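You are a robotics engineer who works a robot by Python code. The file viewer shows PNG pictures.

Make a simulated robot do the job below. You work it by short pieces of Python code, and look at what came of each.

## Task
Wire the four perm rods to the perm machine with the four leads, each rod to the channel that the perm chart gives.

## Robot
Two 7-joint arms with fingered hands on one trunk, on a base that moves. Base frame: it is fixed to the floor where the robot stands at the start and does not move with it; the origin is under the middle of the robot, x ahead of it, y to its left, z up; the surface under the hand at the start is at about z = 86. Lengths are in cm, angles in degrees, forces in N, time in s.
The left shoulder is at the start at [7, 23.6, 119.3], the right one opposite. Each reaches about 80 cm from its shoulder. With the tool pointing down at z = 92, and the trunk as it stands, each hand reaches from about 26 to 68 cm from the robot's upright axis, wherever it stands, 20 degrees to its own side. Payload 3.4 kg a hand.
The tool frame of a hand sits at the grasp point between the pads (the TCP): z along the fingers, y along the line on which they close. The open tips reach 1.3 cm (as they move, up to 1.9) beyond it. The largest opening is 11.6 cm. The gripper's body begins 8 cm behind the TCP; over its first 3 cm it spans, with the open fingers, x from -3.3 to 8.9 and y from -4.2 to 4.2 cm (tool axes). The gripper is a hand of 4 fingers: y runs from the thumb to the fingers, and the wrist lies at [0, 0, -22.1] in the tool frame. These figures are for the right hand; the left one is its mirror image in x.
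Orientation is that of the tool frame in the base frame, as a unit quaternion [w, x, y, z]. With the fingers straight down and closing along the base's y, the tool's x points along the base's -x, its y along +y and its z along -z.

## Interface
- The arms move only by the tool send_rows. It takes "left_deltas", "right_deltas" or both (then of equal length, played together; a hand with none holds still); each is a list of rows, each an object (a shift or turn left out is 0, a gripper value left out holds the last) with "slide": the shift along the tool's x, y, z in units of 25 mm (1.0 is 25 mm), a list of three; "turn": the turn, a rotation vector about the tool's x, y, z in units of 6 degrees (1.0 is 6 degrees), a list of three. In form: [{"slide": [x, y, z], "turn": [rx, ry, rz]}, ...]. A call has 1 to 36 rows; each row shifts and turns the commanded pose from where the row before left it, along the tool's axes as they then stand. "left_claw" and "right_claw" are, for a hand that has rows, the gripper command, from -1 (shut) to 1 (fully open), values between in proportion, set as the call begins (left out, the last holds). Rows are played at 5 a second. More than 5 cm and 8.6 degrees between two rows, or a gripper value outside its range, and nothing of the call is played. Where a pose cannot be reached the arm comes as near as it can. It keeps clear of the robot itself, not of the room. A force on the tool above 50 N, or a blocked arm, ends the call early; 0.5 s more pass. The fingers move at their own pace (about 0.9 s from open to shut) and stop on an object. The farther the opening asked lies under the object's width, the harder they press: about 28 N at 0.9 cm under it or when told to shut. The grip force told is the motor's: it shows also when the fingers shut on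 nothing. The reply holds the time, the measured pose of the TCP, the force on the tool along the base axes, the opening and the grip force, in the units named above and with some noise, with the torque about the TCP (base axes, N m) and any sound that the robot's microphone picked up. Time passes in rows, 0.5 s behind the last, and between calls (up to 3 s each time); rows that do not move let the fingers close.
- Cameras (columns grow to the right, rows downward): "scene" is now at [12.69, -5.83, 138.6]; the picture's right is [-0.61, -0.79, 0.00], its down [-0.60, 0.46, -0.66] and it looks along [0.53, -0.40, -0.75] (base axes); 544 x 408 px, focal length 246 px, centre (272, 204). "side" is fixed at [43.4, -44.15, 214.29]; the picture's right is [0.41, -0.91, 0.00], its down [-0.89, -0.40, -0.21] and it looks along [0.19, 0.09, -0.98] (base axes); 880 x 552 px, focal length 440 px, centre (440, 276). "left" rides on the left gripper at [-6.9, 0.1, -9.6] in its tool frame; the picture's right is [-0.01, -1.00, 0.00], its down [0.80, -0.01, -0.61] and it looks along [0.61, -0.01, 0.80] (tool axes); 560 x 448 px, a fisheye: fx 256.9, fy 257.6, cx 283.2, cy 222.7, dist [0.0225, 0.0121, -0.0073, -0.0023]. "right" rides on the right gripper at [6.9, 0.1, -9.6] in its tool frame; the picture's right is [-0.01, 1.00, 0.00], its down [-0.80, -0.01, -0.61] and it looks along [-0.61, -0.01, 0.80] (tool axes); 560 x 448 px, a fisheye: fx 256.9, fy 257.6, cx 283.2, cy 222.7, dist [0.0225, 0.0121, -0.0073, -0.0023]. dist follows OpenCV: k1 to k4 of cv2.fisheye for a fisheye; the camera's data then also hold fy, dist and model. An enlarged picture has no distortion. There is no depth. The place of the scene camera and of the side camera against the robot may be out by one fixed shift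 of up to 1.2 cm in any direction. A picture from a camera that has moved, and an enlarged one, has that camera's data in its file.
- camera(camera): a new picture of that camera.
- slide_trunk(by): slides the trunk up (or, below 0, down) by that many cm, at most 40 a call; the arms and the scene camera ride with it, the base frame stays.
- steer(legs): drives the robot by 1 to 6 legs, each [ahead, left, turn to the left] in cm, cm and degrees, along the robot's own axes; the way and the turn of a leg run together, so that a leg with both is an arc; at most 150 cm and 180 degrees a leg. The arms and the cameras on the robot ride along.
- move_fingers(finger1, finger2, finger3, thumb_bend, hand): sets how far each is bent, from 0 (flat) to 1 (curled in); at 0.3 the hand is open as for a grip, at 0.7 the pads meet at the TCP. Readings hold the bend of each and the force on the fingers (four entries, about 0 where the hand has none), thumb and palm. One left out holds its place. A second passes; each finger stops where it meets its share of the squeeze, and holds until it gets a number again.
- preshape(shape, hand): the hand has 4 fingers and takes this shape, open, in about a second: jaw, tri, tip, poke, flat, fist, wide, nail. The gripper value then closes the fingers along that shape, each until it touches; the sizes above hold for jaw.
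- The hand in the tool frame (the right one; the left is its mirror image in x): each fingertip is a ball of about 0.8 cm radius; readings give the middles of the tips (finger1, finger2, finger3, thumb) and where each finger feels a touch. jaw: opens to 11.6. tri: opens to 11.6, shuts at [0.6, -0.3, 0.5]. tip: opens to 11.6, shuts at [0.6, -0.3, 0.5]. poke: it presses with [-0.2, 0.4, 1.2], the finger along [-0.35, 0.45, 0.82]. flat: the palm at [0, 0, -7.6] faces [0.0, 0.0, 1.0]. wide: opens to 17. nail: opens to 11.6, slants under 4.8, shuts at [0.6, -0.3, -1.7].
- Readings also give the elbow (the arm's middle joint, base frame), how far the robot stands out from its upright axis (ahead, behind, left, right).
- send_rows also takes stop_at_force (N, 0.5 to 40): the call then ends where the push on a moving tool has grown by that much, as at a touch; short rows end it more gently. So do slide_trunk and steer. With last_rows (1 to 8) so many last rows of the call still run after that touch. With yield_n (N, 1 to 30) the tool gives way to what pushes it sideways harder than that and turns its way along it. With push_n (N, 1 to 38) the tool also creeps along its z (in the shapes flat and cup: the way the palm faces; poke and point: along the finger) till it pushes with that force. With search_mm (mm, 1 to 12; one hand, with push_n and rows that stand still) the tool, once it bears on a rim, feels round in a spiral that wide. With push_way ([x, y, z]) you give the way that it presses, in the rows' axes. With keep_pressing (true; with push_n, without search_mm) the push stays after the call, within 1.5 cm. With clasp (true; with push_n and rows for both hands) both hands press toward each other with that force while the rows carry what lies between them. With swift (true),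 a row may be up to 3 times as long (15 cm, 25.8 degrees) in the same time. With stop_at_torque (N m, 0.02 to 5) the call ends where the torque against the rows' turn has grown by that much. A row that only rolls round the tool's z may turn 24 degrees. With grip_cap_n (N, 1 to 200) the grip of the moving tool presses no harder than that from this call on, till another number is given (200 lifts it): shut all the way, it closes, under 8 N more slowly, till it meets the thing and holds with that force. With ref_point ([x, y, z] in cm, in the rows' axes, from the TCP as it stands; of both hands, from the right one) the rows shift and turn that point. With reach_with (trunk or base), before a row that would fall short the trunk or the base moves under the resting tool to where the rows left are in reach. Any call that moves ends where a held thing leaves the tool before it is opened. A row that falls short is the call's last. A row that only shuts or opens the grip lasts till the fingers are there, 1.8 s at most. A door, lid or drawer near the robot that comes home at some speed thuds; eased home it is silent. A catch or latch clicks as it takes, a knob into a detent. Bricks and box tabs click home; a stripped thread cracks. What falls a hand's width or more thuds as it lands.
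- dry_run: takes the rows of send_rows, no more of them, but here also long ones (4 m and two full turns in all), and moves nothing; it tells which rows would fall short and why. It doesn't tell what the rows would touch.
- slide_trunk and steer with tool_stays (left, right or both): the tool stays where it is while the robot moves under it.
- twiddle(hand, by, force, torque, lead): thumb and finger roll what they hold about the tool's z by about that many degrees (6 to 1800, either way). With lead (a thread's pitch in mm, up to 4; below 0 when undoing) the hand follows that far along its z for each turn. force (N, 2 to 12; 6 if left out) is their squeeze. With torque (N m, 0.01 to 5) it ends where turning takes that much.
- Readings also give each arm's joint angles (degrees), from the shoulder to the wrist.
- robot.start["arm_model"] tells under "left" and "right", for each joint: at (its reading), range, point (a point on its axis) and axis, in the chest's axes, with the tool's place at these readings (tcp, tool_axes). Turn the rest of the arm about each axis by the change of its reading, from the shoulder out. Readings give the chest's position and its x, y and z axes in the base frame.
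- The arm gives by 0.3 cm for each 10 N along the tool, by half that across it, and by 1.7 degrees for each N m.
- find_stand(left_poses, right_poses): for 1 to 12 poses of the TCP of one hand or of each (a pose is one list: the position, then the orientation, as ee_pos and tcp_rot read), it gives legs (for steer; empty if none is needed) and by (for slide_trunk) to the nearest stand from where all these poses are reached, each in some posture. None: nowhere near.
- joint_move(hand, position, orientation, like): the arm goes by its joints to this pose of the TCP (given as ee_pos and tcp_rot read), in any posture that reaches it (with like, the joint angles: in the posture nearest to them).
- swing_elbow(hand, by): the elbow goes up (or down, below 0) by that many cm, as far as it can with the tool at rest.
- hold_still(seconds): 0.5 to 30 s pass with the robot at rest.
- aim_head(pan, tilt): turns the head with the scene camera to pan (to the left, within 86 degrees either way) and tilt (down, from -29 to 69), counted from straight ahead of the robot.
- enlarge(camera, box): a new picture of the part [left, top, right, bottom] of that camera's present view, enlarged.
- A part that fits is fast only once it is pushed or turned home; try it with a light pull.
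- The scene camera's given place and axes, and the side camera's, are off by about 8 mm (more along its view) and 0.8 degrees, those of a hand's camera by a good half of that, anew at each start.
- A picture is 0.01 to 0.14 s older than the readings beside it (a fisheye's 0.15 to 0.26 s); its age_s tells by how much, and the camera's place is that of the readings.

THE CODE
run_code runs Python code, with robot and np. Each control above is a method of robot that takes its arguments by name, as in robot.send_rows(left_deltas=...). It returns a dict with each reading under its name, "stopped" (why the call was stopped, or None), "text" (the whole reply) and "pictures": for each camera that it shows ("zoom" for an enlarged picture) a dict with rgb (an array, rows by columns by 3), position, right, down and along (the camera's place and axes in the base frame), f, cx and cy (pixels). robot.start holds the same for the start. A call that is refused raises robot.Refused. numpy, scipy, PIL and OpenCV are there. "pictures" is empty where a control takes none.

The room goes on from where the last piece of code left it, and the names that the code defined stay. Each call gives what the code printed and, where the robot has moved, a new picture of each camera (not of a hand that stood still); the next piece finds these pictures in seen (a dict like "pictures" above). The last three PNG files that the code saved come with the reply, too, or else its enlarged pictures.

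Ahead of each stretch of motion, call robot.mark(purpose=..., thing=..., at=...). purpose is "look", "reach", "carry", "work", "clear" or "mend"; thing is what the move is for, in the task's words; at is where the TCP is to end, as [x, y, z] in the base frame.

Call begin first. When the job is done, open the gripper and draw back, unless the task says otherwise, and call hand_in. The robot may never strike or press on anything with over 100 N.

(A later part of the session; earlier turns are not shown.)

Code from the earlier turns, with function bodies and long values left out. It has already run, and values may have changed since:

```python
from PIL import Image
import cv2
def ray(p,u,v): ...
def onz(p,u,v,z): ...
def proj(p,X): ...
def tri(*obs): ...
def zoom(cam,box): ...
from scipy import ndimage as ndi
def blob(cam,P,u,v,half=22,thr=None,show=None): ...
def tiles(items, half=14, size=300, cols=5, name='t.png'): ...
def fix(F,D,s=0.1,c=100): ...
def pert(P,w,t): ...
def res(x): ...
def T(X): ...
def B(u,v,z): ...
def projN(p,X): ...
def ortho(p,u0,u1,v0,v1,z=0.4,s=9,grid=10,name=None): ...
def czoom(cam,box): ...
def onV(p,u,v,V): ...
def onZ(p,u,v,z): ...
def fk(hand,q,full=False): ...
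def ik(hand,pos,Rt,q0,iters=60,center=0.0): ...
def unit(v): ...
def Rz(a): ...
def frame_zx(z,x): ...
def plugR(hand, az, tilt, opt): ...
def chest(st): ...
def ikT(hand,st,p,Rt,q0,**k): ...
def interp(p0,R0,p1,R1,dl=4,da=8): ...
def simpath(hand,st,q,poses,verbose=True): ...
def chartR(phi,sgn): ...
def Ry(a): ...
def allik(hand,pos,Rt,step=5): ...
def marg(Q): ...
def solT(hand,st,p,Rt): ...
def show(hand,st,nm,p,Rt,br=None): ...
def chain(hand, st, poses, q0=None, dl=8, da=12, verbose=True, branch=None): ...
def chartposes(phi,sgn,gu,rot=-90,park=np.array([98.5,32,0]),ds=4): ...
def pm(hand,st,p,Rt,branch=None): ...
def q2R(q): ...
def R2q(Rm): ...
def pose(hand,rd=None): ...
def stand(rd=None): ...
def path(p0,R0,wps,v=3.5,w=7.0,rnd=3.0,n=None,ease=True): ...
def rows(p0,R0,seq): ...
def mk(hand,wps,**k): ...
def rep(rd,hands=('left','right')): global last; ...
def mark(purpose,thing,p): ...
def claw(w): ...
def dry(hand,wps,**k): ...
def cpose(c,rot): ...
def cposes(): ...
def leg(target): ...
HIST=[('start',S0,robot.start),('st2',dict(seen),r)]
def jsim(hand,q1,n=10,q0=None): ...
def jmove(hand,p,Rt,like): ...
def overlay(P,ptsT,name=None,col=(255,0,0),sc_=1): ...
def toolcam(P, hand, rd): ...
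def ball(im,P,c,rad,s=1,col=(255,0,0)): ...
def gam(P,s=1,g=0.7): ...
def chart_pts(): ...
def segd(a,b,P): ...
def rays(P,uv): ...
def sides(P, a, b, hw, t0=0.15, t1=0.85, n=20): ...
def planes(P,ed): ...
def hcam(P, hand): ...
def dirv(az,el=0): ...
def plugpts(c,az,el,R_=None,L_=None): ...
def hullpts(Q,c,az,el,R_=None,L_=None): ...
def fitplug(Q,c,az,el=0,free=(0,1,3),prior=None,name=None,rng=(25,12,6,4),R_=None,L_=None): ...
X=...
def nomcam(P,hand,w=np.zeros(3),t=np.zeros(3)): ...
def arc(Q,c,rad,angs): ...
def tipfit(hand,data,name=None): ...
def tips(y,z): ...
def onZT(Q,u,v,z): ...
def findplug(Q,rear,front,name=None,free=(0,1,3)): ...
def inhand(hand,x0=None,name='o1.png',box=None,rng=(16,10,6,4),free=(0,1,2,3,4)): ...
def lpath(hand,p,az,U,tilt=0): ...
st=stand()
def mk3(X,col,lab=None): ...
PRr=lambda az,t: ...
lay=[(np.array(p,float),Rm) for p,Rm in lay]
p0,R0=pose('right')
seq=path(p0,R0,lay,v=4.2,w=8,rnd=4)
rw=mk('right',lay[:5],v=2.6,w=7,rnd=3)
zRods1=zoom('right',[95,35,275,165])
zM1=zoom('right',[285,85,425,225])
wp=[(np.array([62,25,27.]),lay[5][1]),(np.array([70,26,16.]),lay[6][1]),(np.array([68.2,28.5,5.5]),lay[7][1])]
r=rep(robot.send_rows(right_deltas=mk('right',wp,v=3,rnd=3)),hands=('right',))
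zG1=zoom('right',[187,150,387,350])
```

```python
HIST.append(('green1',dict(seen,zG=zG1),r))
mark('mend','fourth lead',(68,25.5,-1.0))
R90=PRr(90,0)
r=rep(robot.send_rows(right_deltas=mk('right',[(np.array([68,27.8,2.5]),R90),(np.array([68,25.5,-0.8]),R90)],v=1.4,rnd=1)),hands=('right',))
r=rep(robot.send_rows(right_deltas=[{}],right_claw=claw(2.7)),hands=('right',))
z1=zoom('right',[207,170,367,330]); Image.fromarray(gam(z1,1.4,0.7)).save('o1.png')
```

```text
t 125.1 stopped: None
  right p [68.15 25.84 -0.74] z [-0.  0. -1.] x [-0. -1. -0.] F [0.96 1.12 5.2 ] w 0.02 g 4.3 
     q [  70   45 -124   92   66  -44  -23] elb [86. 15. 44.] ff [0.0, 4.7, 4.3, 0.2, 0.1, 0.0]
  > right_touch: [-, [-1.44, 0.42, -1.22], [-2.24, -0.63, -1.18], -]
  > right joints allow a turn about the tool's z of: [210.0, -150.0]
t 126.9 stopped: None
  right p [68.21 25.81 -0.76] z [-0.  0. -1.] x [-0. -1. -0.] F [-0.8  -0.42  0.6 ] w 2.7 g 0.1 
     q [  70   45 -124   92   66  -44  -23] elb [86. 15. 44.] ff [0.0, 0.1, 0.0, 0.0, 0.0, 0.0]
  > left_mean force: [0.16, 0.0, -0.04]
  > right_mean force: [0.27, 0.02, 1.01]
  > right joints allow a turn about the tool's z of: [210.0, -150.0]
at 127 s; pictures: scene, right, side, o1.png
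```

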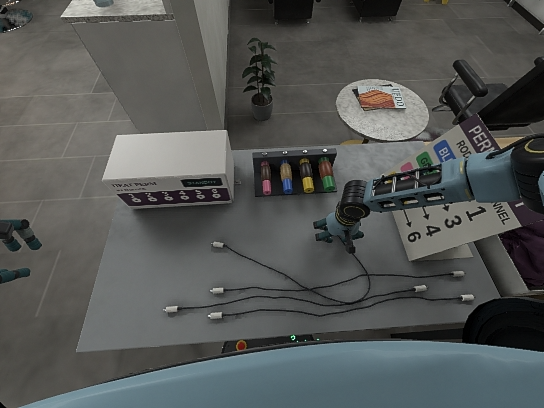

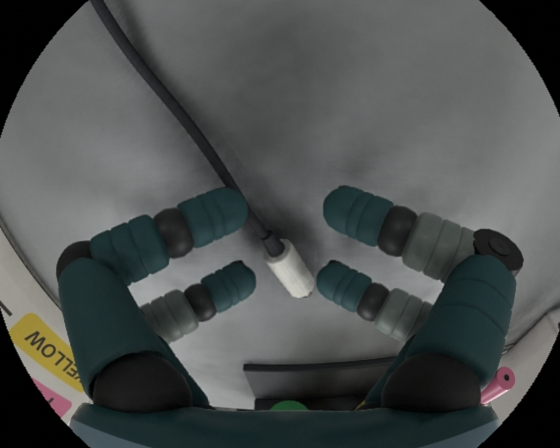

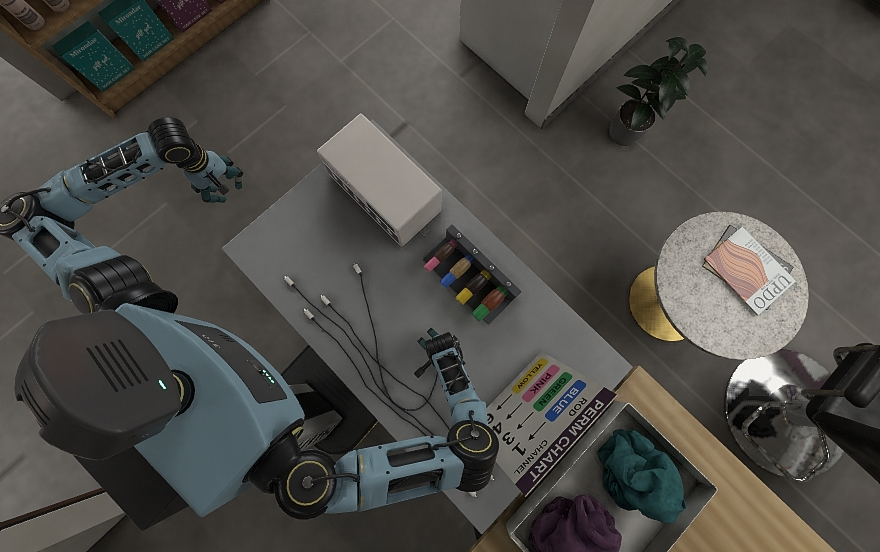

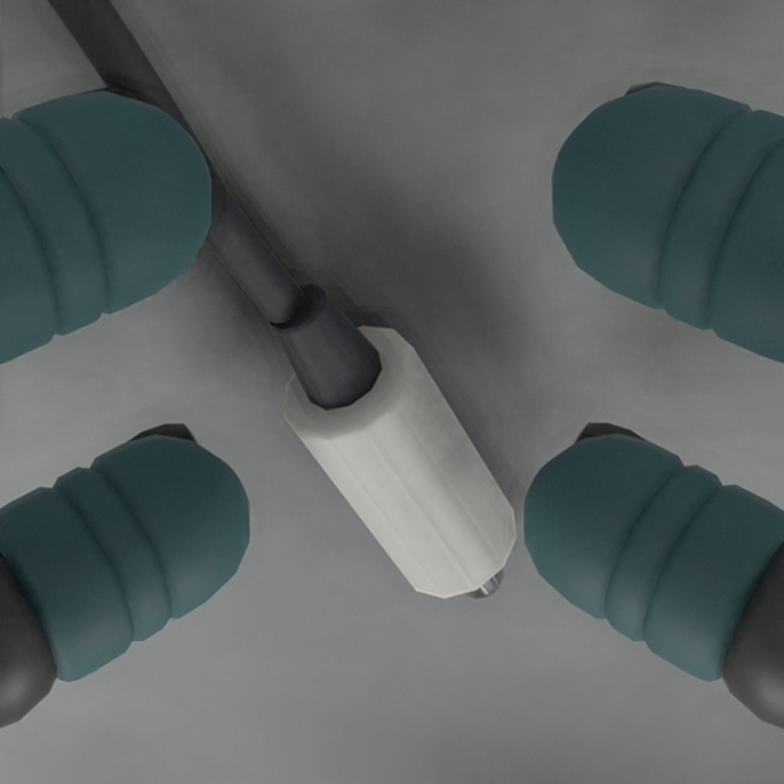

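```python
Q,pt,Rt=hcam(z1,'right'); xp,e,n=findplug(Q,(345/1.4,382/1.4),(462/1.4,560/1.4),name='o2.png'); print(xp,e,n,pt)
RD=plugR('right',xp[3],0,1); tgt=xp[:3]-dirv(xp[3])*2.0
p,Rm=pose('right'); Rmid=plugR('right',(90+xp[3])/2,0,1)
wp=[(np.r_[(p[:2]+tgt[:2])/2,0.2],Rmid),(np.r_[tgt[:2],-0.2],RD),(np.r_[tgt[:2],-1.1],RD)]
r=rep(robot.send_rows(right_deltas=mk('right',wp,v=0.8,w=6,rnd=0.4)),hands=('right',))
z1=zoom('right',[207,190,367,350]); Q,pt,Rt=hcam(z1,'right'); x2,e,n=fitplug(Q,xp[:3],xp[3],rng=(20,10,6,4),name='o1.png'); print(x2,e,n,'in tool',Rt.T@(x2[:3]-pt),pt)
```

```text
[ 68.01  27.83   0.06 114.95   0.     0.7    2.85] 0.2596585526594306 91 [68.25 25.69 -0.75]
t 129.4 stopped: None
  right p [68.76 25.9  -1.28] z [ 0. -0. -1.] x [ 0.43 -0.9   0.  ] F [ 0.94 -0.49  3.1 ] w 2.69 g 0.0 
     q [  68   45 -124   90   67  -43  -50] elb [86. 15. 44.] ff [0.1, 0.0, 0.0, 0.0, 0.0, 0.0]
  > right joints allow a turn about the tool's z of: [230.0, -130.0]
[ 67.98  28.52   0.06 128.38   0.     0.7    2.85] 0.6357408174527015 38 in tool [-2.8  -0.36 -1.17] [68.85 25.84 -1.11]
at 129 s; pictures: scene, right, side, o2.png, o1.png
```

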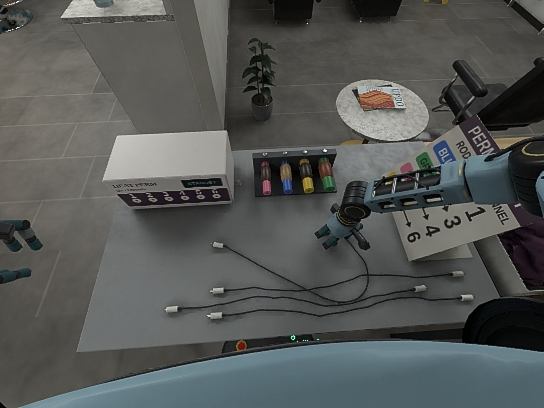

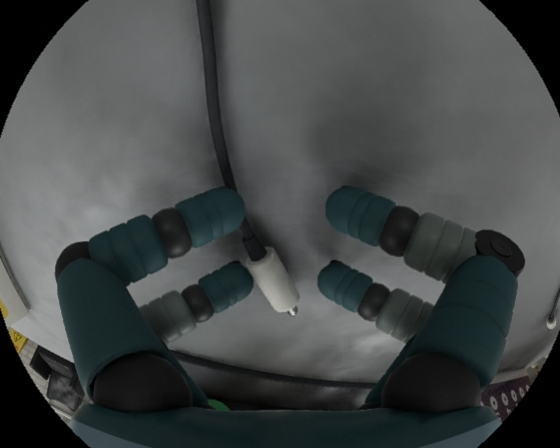

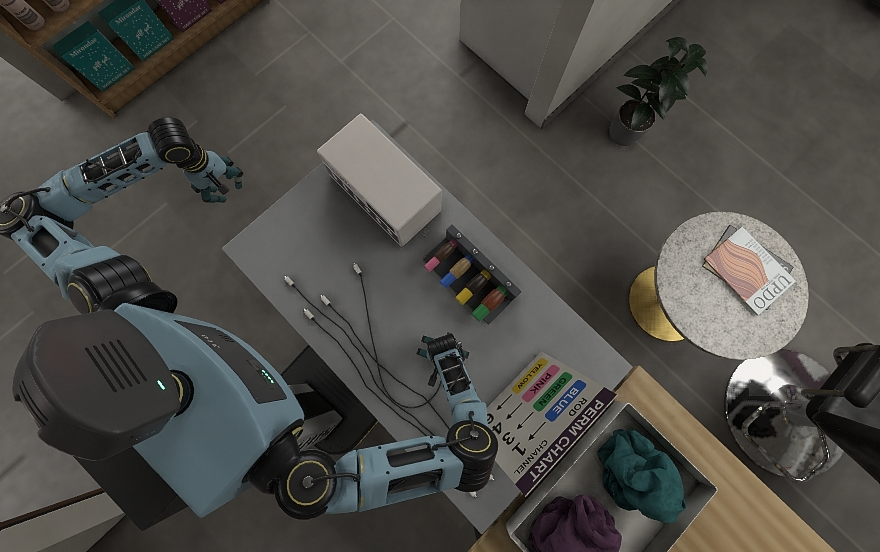

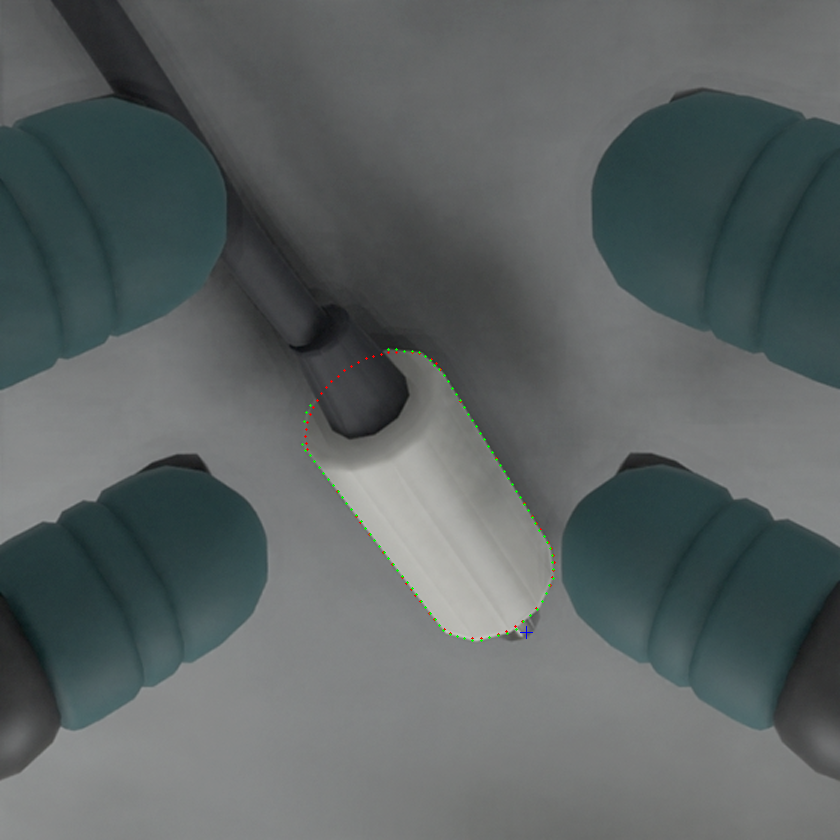

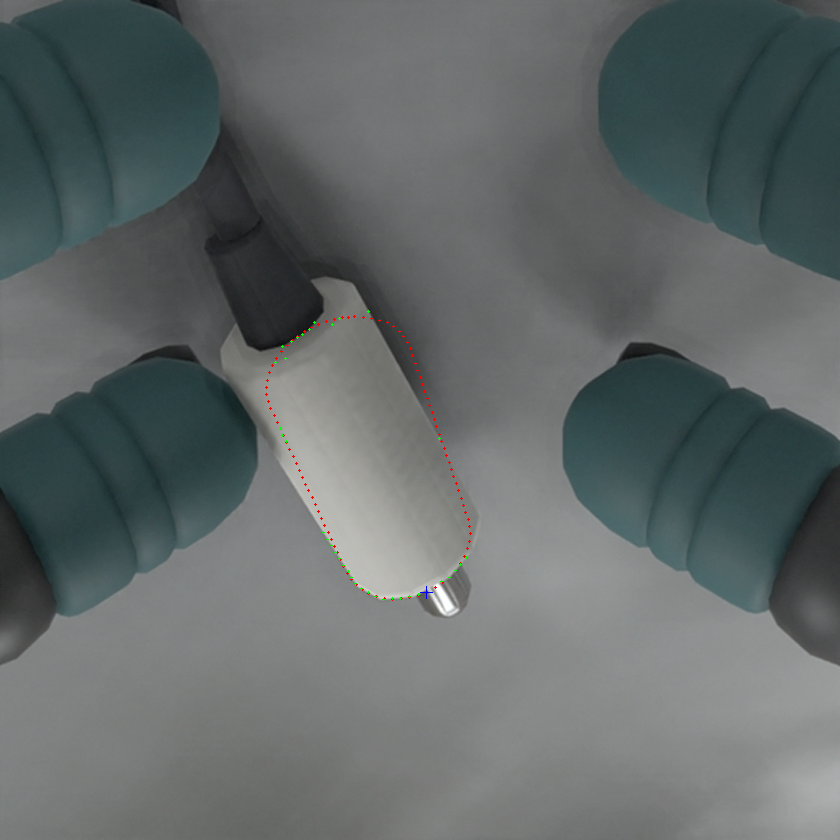

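```python
p,Rm=pose('right')
r=rep(robot.send_rows(right_deltas=mk('right',[(p+[0,0,3.2],Rm)],v=1.0)),hands=('right',))
z1=zoom('right',[187,130,367,310]); Image.fromarray(gam(z1,1.4,0.7)).save('o1.png')
z2=zoom('scene',[300,205,380,275]); Image.fromarray(gam(z2,1.5,0.7)).save('o2.png')
```

```text
t 131.2 stopped: None
  right p [68.63 25.92  1.9 ] z [ 0.  0. -1.] x [ 0.43 -0.9   0.  ] F [ 0.27 -0.43  1.2 ] w 2.79 g 0.1 
     q [  72   49 -123   97   67  -47  -50] elb [87. 14. 46.] ff [0.0, 0.0, 0.0, 0.1, 0.0, 0.1]
  > right joints allow a turn about the tool's z of: [230.0, -130.0]
at 131 s; pictures: scene, right, side, o1.png, o2.png
```

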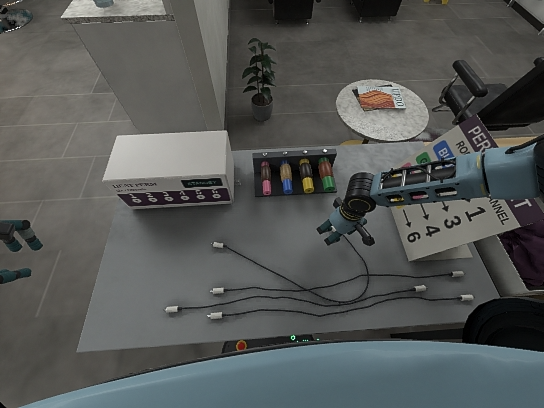

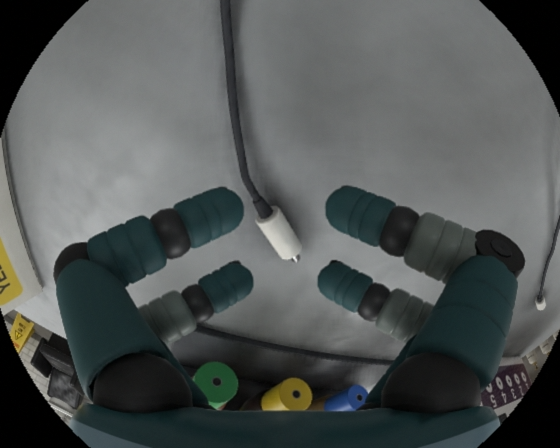

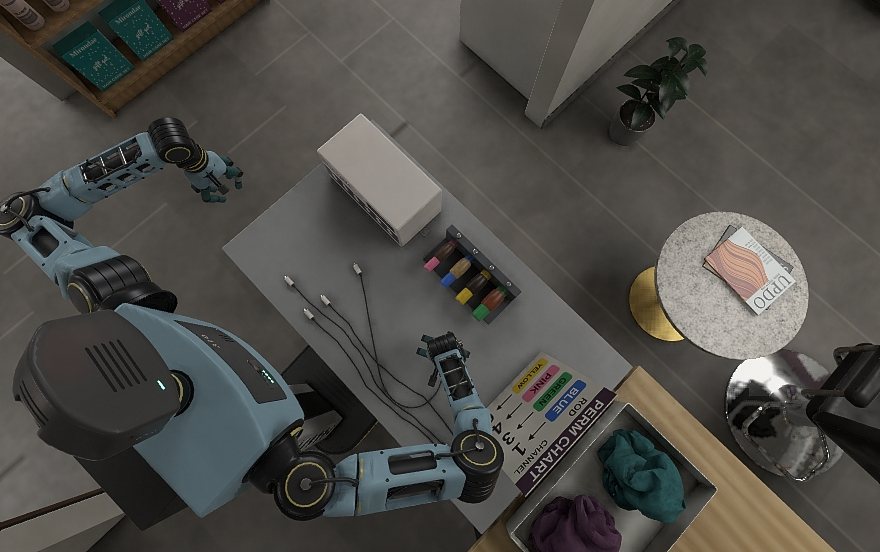

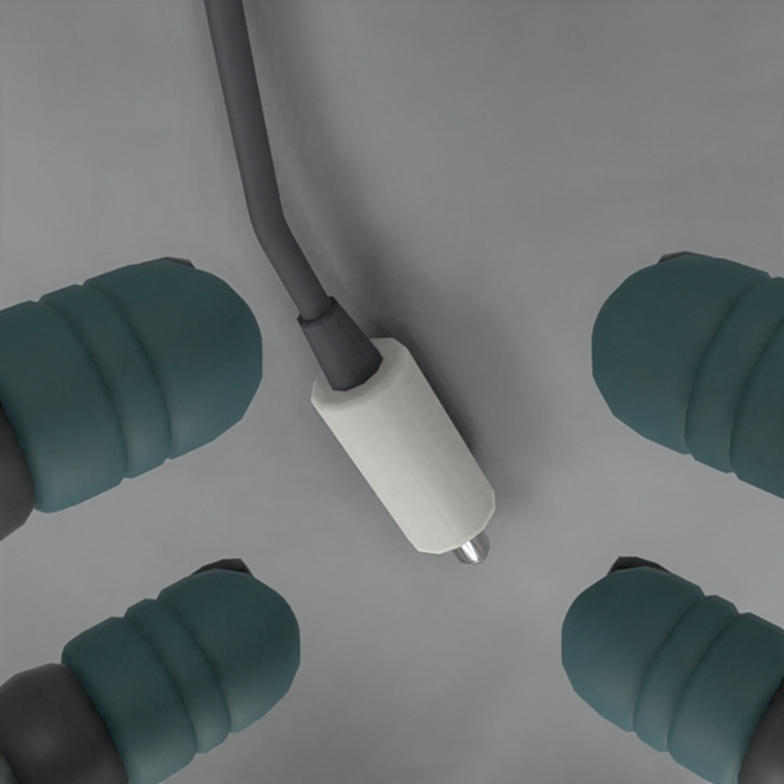

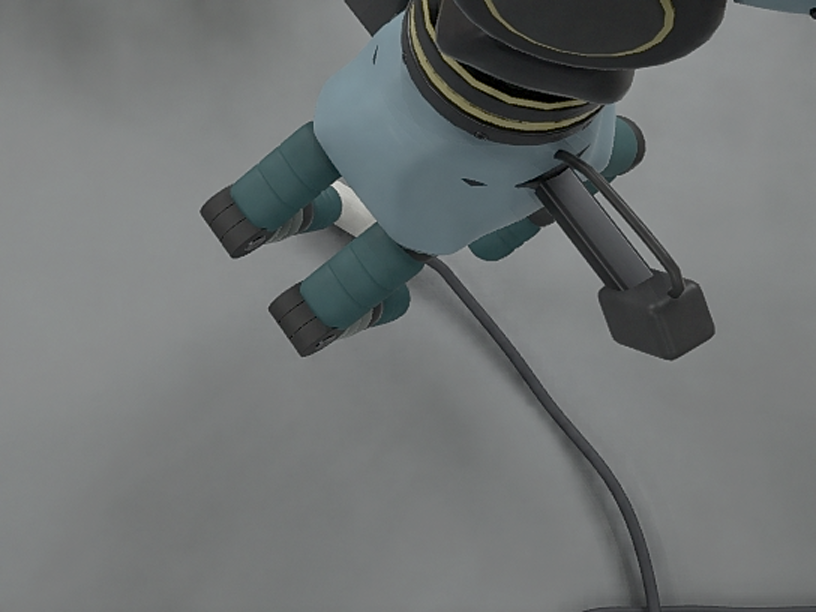

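```python
Q,pt,Rt=hcam(z1,'right'); xp,e,n=findplug(Q,(360/1.4,372/1.4),(452/1.4,518/1.4),name='o2.png'); print(xp,e,n,pt)
RD=plugR('right',xp[3],0,1); tgt=xp[:3]-dirv(xp[3])*2.0
wp=[(np.r_[tgt[:2],1.0],RD),(np.r_[tgt[:2],-1.0],RD)]
r=rep(robot.send_rows(right_deltas=mk('right',wp,v=1.0,w=6,rnd=0.4)),hands=('right',))
z1=zoom('right',[207,190,367,350]); Q,pt,Rt=hcam(z1,'right'); x2,e,n=fitplug(Q,xp[:3],xp[3],rng=(20,10,6,4),name='o1.png'); c=Rt.T@(x2[:3]-pt); print(x2,e,n,'in tool',c,pt)
if abs(c[1])<0.3 and abs(x2[3]-xp[3])<5:
    r=rep(robot.send_rows(right_deltas=[{}]*8,push_n=12),hands=('right',)); print(r['right_fingertips'])
    z1=zoom('right',[207,190,367,350]); Q,pt,Rt=hcam(z1,'right'); x2,e,n=fitplug(Q,xp[:3],xp[3],rng=(20,10,6,4),name='o3.png'); c=Rt.T@(x2[:3]-pt); print(x2,e,n,'in tool',c,pt)
```

```text
[ 68.07  27.99   0.06 141.09   0.     0.7    2.85] 0.24902875730404006 86 [68.73 25.95  1.84]
t 133.3 stopped: None
  right p [69.77 26.64 -0.87] z [ 0. -0. -1.] x [ 0.78 -0.63  0.  ] F [-0.26  0.11  0.1 ] w 2.79 g 0.1 
     q [  68   46 -123   89   69  -43  -80] elb [86. 15. 44.] ff [0.0, 0.0, 0.0, 0.1, 0.1, 0.0]
  > right joints allow a turn about the tool's z of: [260.0, -90.0]
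[ 68.23  27.81   0.06 141.1    0.     0.7    2.85] 0.7000245131104402 90 in tool [-2.   -0.01 -1.06] [69.78 26.55 -1.  ]
t 135.5 stopped: None
  right p [69.73 26.57 -1.4 ] z [ 0.  0. -1.] x [ 0.78 -0.63  0.  ] F [ 3.73 -0.49 14.  ] w 2.61 g 0.1 
     q [  68   45 -123   88   69  -43  -80] elb [86. 15. 44.] ff [1.9, 4.0, 2.3, 0.0, 5.4, 0.0]
  > left_mean force: [0.0, 0.2, 0.08]
  > right_mean force: [-1.19, -1.76, 10.01]
  > right_touch: [[1.73, 1.92, -0.78], [-1.89, 1.88, -0.76], [-1.9, -1.87, -0.77], [1.82, -1.9, -0.81]]
  > right joints allow a turn about the tool's z of: [260.0, -90.0]
[[1.95, 2.1, -1.74], [-1.91, 2.04, -1.75], [-1.93, -2.08, -1.66], [1.92, -2.07, -1.7]]
[ 68.12  28.03   0.06 141.25   0.     0.7    2.85] 0.4759680602675999 86 in tool [-2.05  0.01 -1.58] [69.73 26.76 -1.52]
at 136 s; pictures: scene, right, side, o2.png, o1.png, o3.png
```

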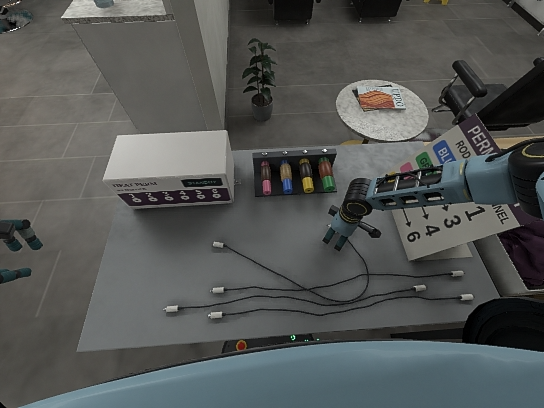

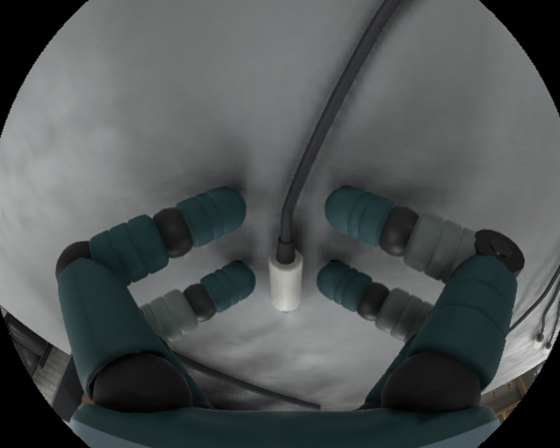

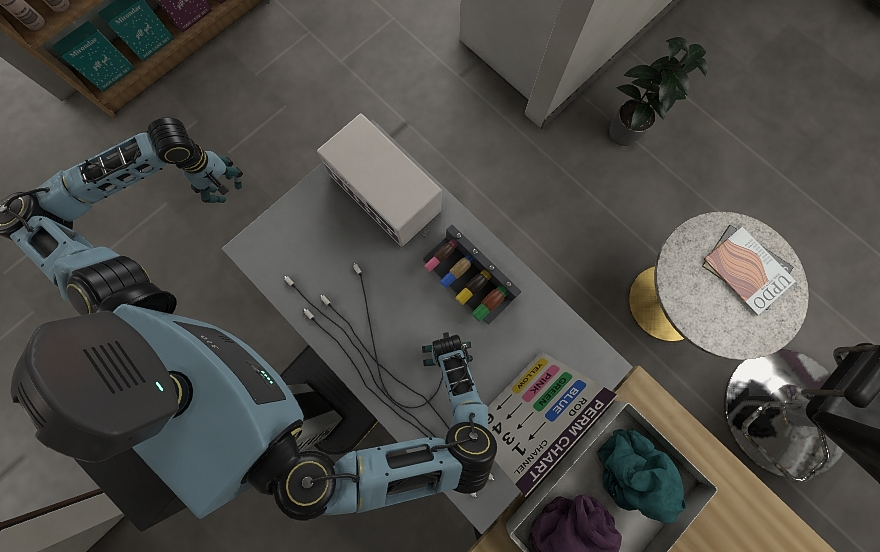

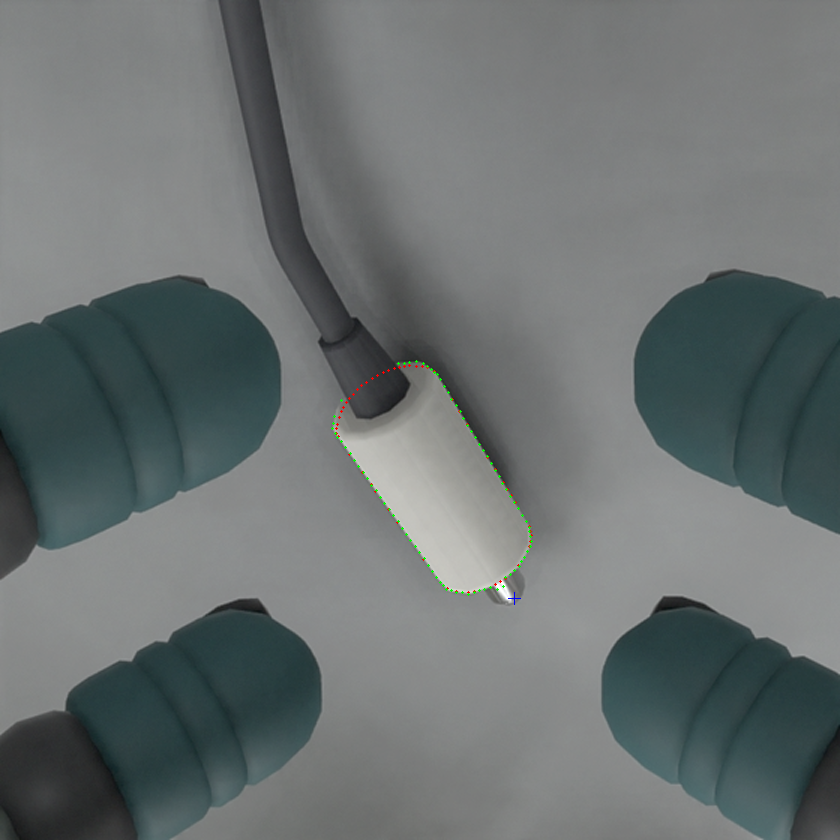

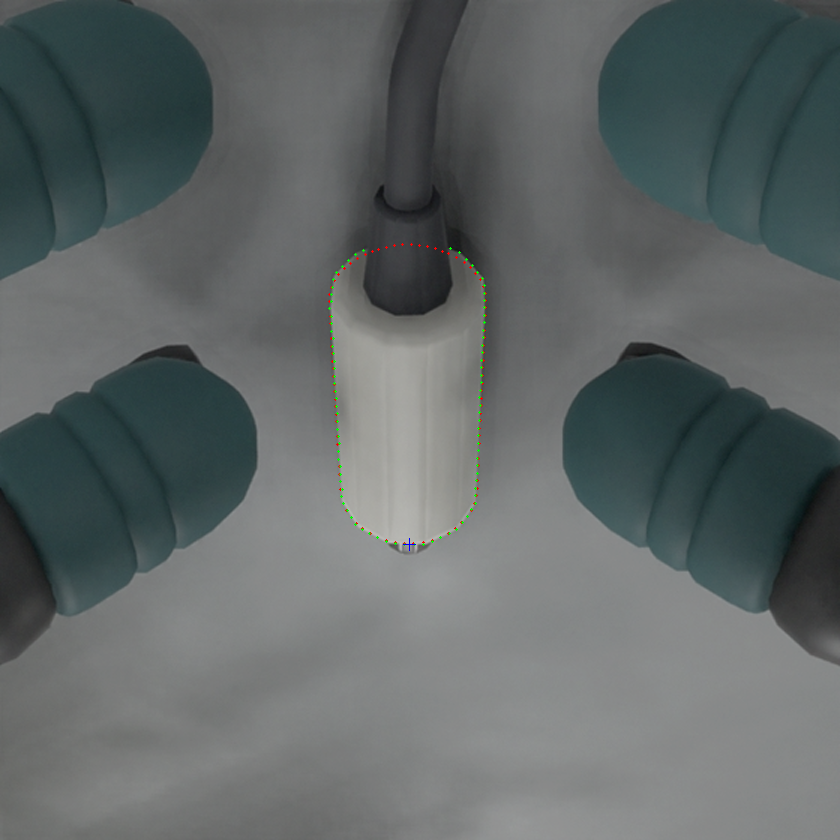

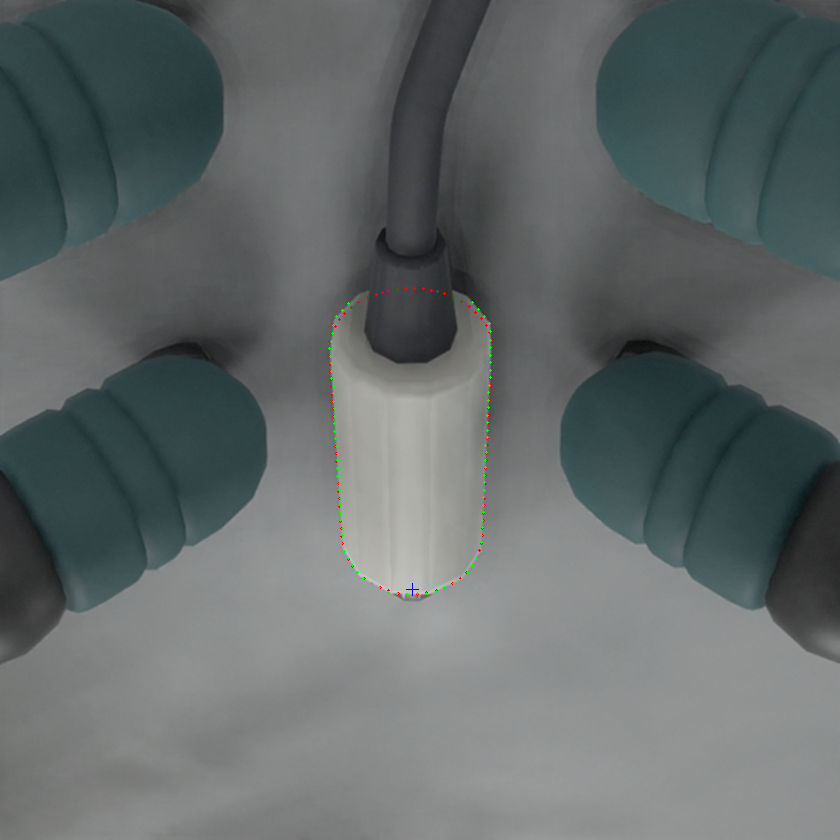

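```python
import glob
fs=sorted(glob.glob('*.png')); print(fs[-14:])
f=[x for x in fs if 'right' in x][-1]; print(Image.open(f).info)
def darkc(P,u,v,rad):
    g=ndi.gaussian_filter(P['rgb'].astype(float).max(2),0.5); r_=int(rad*1.8)+2; u0,v0=int(round(u)),int(round(v))
    sub=g[v0-r_:v0+r_+1,u0-r_:u0+r_+1]; k=6; sub=cv2.resize(sub,None,fx=k,fy=k,interpolation=cv2.INTER_CUBIC)
    c=sub.shape[0]//2; lo=sub[c-k:c+k,c-k:c+k].mean(); yy,xx=np.indices(sub.shape); rr=np.hypot(xx-c,yy-c)/k
    hi=np.percentile(sub[(rr>rad*0.9)&(rr<rad*1.5)],50); m=sub<(lo+hi)/2; lab,_=ndi.label(m); m=lab==lab[c,c]
    y,x=ndi.center_of_mass(m); return np.array([u0-r_+(x+.5)/k-.5,v0-r_+(y+.5)/k-.5]),np.sqrt(m.sum()/np.pi)/k
def triT(obs):
    A=np.zeros((3,3));b=np.zeros(3);R_=[]
    for Q,uv in obs:
        d=rays(Q,uv)[0];o=Q['position'];M=np.eye(3)-np.outer(d,d);A+=M;b+=M@o;R_.append((o,d))
    X=np.linalg.solve(A,b); return X,[round(float(np.linalg.norm(np.cross(X-o,d))),2) for o,d in R_]
def onVT(Q,uv,V):
    d=rays(Q,uv)[0]; return Q['position']+d*(V-Q['position'][1])/d[1]
QR1=hcam(zRods1,'right')[0]; QG1=hcam(zG1,'right')[0]
h1={k:darkc(zRods1,u/1.3,v/1.3,5) for k,(u,v) in {'green':(219,230),'yellow':(372,308),'blue':(502,374),'pink':(615,432)}.items()}; print(h1)
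g1=darkc(zG1,409/1.5,713/1.5,11); print(g1, 'hole dia',2*g1[1]/zG1['f']*np.linalg.norm(QG1['position']-[68.2,39.2,4.9]))
X,e=triT([(QR1,h1['green'][0]),(QG1,g1[0])]); print(X,e)
for k in h1: print(k,onVT(QR1,h1[k][0],X[1]))
```

```text
['map.png', 'o1.png', 'o2.png', 'o3.png', 't.png']
Traceback (most recent call last):
  File "code76", line 4, in <module>
    f=[x for x in fs if 'right' in x][-1]; print(Image.open(f).info)
      ~~~~~~~~~~~~~~~~~~~~~~~~~~~~~~~^^^^
IndexError: list index out of range
at 136 s; pictures: none, as the robot has not moved
```

```python
def darkc(P,u,v,rad):
    g=ndi.gaussian_filter(P['rgb'].astype(float).max(2),0.5); r_=int(rad*1.8)+2; u0,v0=int(round(u)),int(round(v))
    sub=g[v0-r_:v0+r_+1,u0-r_:u0+r_+1]; k=6; sub=cv2.resize(sub,None,fx=k,fy=k,interpolation=cv2.INTER_CUBIC)
    c=sub.shape[0]//2; lo=sub[c-k:c+k,c-k:c+k].mean(); yy,xx=np.indices(sub.shape); rr=np.hypot(xx-c,yy-c)/k
    hi=np.percentile(sub[(rr>rad*0.9)&(rr<rad*1.5)],50); m=sub<(lo+hi)/2; lab,_=ndi.label(m); m=lab==lab[c,c]
    y,x=ndi.center_of_mass(m); return np.array([u0-r_+(x+.5)/k-.5,v0-r_+(y+.5)/k-.5]),np.sqrt(m.sum()/np.pi)/k
def triT(obs):
    A=np.zeros((3,3));b=np.zeros(3);R_=[]
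    for Q,uv in obs:
        d=rays(Q,uv)[0];o=Q['position'];M=np.eye(3)-np.outer(d,d);A+=M;b+=M@o;R_.append((o,d))
    X=np.linalg.solve(A,b); return X,[round(float(np.linalg.norm(np.cross(X-o,d))),2) for o,d in R_]
def onVT(Q,uv,V):
    d=rays(Q,uv)[0]; return Q['position']+d*(V-Q['position'][1])/d[1]
QR1=hcam(zRods1,'right')[0]; QG1=hcam(zG1,'right')[0]
h1={k:darkc(zRods1,u/1.3,v/1.3,5) for k,(u,v) in {'green':(219,230),'yellow':(372,308),'blue':(502,374),'pink':(615,432)}.items()}; print(h1)
g1=darkc(zG1,409/1.5,713/1.5,11); print(g1, 'hole dia',2*g1[1]/zG1['f']*np.linalg.norm(QG1['position']-[68.2,39.2,4.9]))
X,e=triT([(QR1,h1['green'][0]),(QG1,g1[0])]); print(X,e)
for k in h1: print(k,onVT(QR1,h1[k][0],X[1]))
for V in (38.8,39.2,39.6): print(onVT(QG1,g1[0],V))
Hd=dict((n,(S,rd)) for n,S,rd in HIST)
Image.fromarray(np.hstack([gam(Hd['chartGrip'][0]['right'],2)[400:896,820:1120],gam(Hd['preChart2'][0]['right'],2)[300:796,820:1120]])).save('o1.png')
Image.fromarray(gam(zM1,1.5)).save('o2.png')
```

```text
{'green': (array([167.81, 176.58]), np.float64(4.3417759978039765)), 'yellow': (array([285.81, 236.73]), np.float64(4.115963981621313)), 'blue': (array([386.35, 287.99]), np.float64(3.3285060353636875)), 'pink': (array([472.98, 332.17]), np.float64(3.166506184233564))}
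(array([272.44, 475.5 ]), np.float64(10.703918681660417)) hole dia 0.6804838815942983
[68.22 39.53  4.48] [0.14, 0.14]
green [68.32 39.53  4.61]
yellow [61.78 39.53  4.59]
blue [55.23 39.53  4.57]
pink [48.66 39.53  4.55]
[68.1 38.8  4.8]
[68.1  39.2   4.58]
[68.11 39.6   4.36]
at 136 s; pictures: o1.png, o2.png
```

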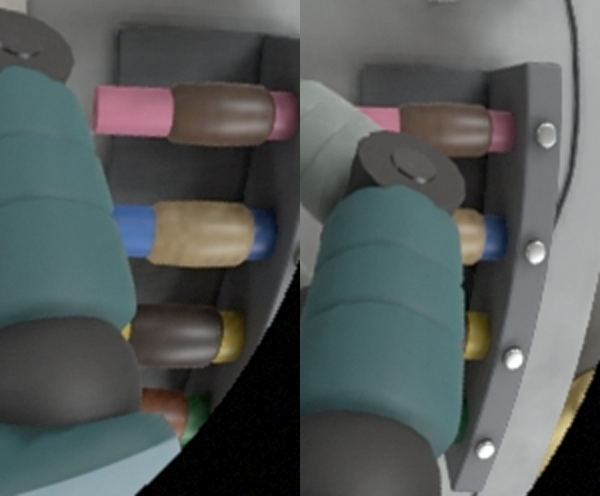

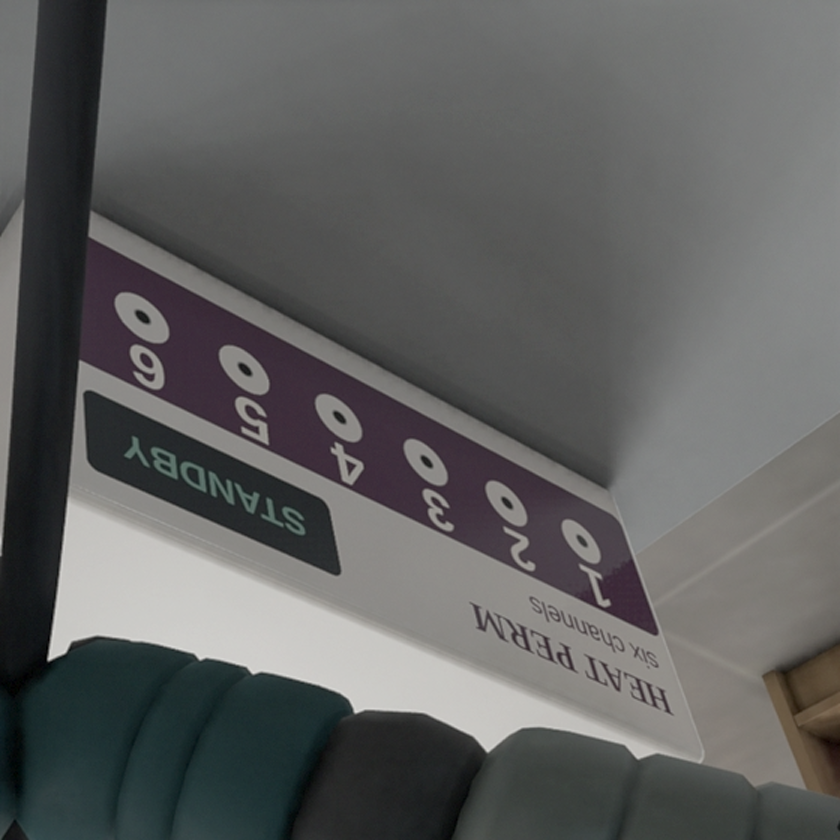

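```python
r=rep(robot.send_rows(right_deltas=[{}]*3,push_n=2.5),hands=('right',))
r=rep(robot.send_rows(right_deltas=[{}]*5,right_claw=-1,grip_cap_n=5,push_n=2.5),hands=('right',)); print(r['right_fingertips'])
XH,_,_=inhand('right',name='o2.png')
```

```text
t 136.8 stopped: None
  right p [69.72 26.71 -1.35] z [ 0. -0. -1.] x [ 0.78 -0.63  0.  ] F [-0.85  0.53  1.  ] w 2.79 g 0.1 
     q [  68   45 -123   88   69  -43  -80] elb [86. 15. 44.] ff [0.5, 0.9, 0.2, 0.0, 0.0, 0.1]
  > left_mean force: [-0.3, 0.06, 0.24]
  > right_mean force: [-0.8, -0.85, 5.66]
  > right_touch: [[1.72, 2.12, -0.68], [-2.02, 2.08, -0.73], -, -]
  > right joints allow a turn about the tool's z of: [260.0, -90.0]
t 139.2 stopped: None
  right p [69.77 26.58 -1.58] z [ 0. -0. -1.] x [ 0.78 -0.63  0.  ] F [-0.52  0.23  2.8 ] w 0.13 g 4.8 
     q [  68   45 -123   88   69  -43  -80] elb [86. 15. 44.] ff [0.1, 4.3, 4.2, 0.0, 0.1, 0.1]
  > left_mean force: [0.21, 0.02, 0.13]
  > right_mean force: [-0.06, 0.12, 1.32]
  > right_touch: [-, [-1.83, 0.73, -1.73], [-1.92, -0.61, -1.68], -]
  > right joints allow a turn about the tool's z of: [260.0, -90.0]
[[1.89, 0.67, -1.79], [-1.92, 1.32, -1.77], [-1.9, -1.16, -1.78], [1.94, -0.58, -1.68]]
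plug in hand (fwd,left,up, yaw,pitch) [ 2.04  0.05  1.54 -0.47  3.57] res 0.46 n 58
at 139 s; pictures: scene, right, side, o2.png
```

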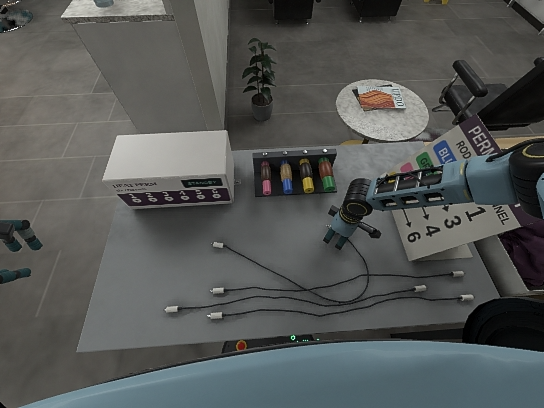

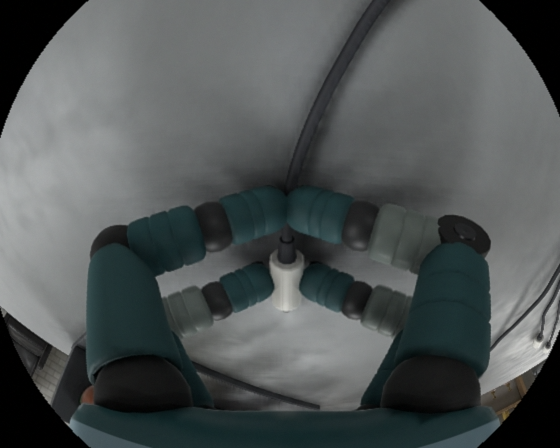

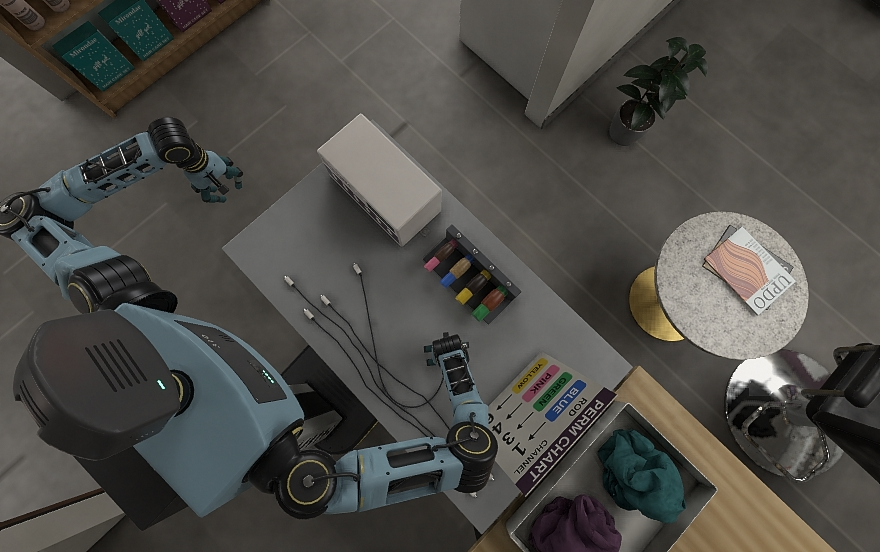

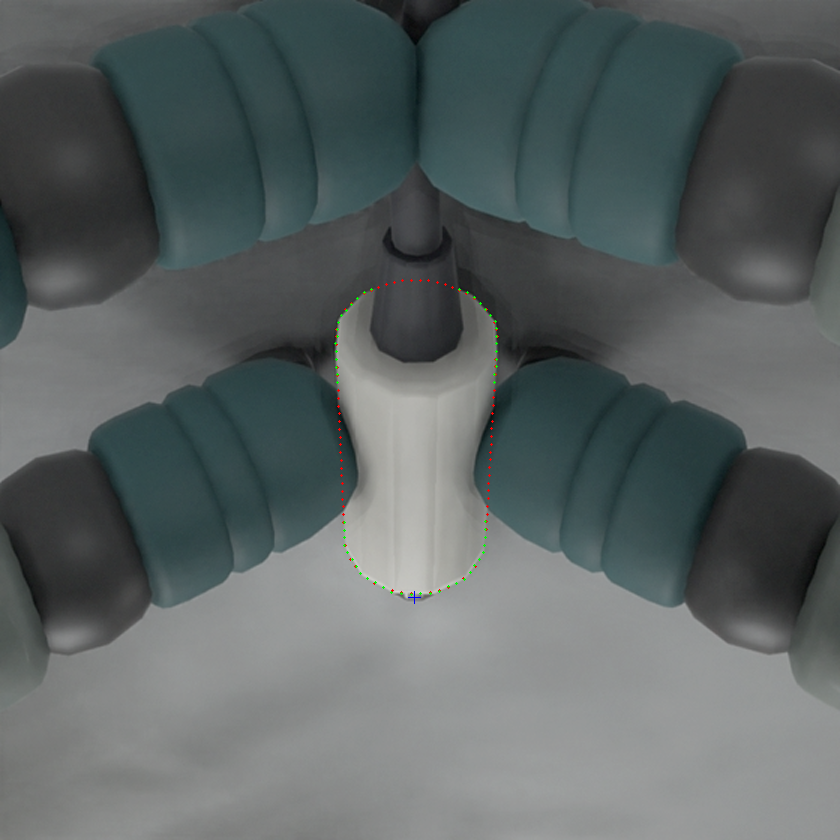

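```python
PL=2.9; PIN=0.9
mark('carry','fourth lead',(68.2,35.9,3.06))
p,Rm=pose('right')
wp=[(p+[0,0,2.0],Rm),(np.array([68.6,30,3.3]),PRr(100,0)),(np.array([68.2,33.3,3.1]),R90)]
r=rep(robot.send_rows(right_deltas=mk('right',wp,v=1.6,w=7,rnd=1)),hands=('right',))
def tiploc(XH,pt,Rt,hand):
    sg=-1 if hand=='right' else 1; M=np.array([[sg,0,0],[0,-sg,0],[0,0,-1.]]); d=Rt@M@dirv(XH[3],XH[4]); c=pt+Rt@M@XH[:3]
    return c+d*(PL/2+PIN),d
XH2,zI,_=inhand('right',XH[:5],name='o1.png',box=[207,210,367,370])
Q,pt,Rt=hcam(zI,'right'); print('tip',*tiploc(XH2,pt,Rt,'right'),'tcp',pt,'hole expected px',projN(Q,np.array([68.15,39.4,4.6]))*1.5)
```

```text
t 141.9 stopped: None
  right p [68.12 33.32  3.01] z [-0.  0. -1.] x [ 0. -1. -0.] F [ 0.9   0.45 -0.5 ] w 0.12 g 4.6 
     q [  69   43 -112   81   77  -52  -40] elb [85. 16. 44.] ff [0.1, 4.2, 3.9, 0.1, 0.1, 0.0]
  > right_touch: [-, [-1.74, 0.65, -1.75], [-1.91, -0.57, -1.76], -]
  > right joints allow a turn about the tool's z of: [210.0, -130.0]
plug in hand (fwd,left,up, yaw,pitch) [ 2.15  0.07  1.27 -1.19  9.87] res 0.53 n 35
tip [68.2  37.79  4.78] [0.02 0.98 0.17] tcp [68.21 33.33  3.09] hole expected px [415.93 551.95]
at 142 s; pictures: scene, right, side, o1.png
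```

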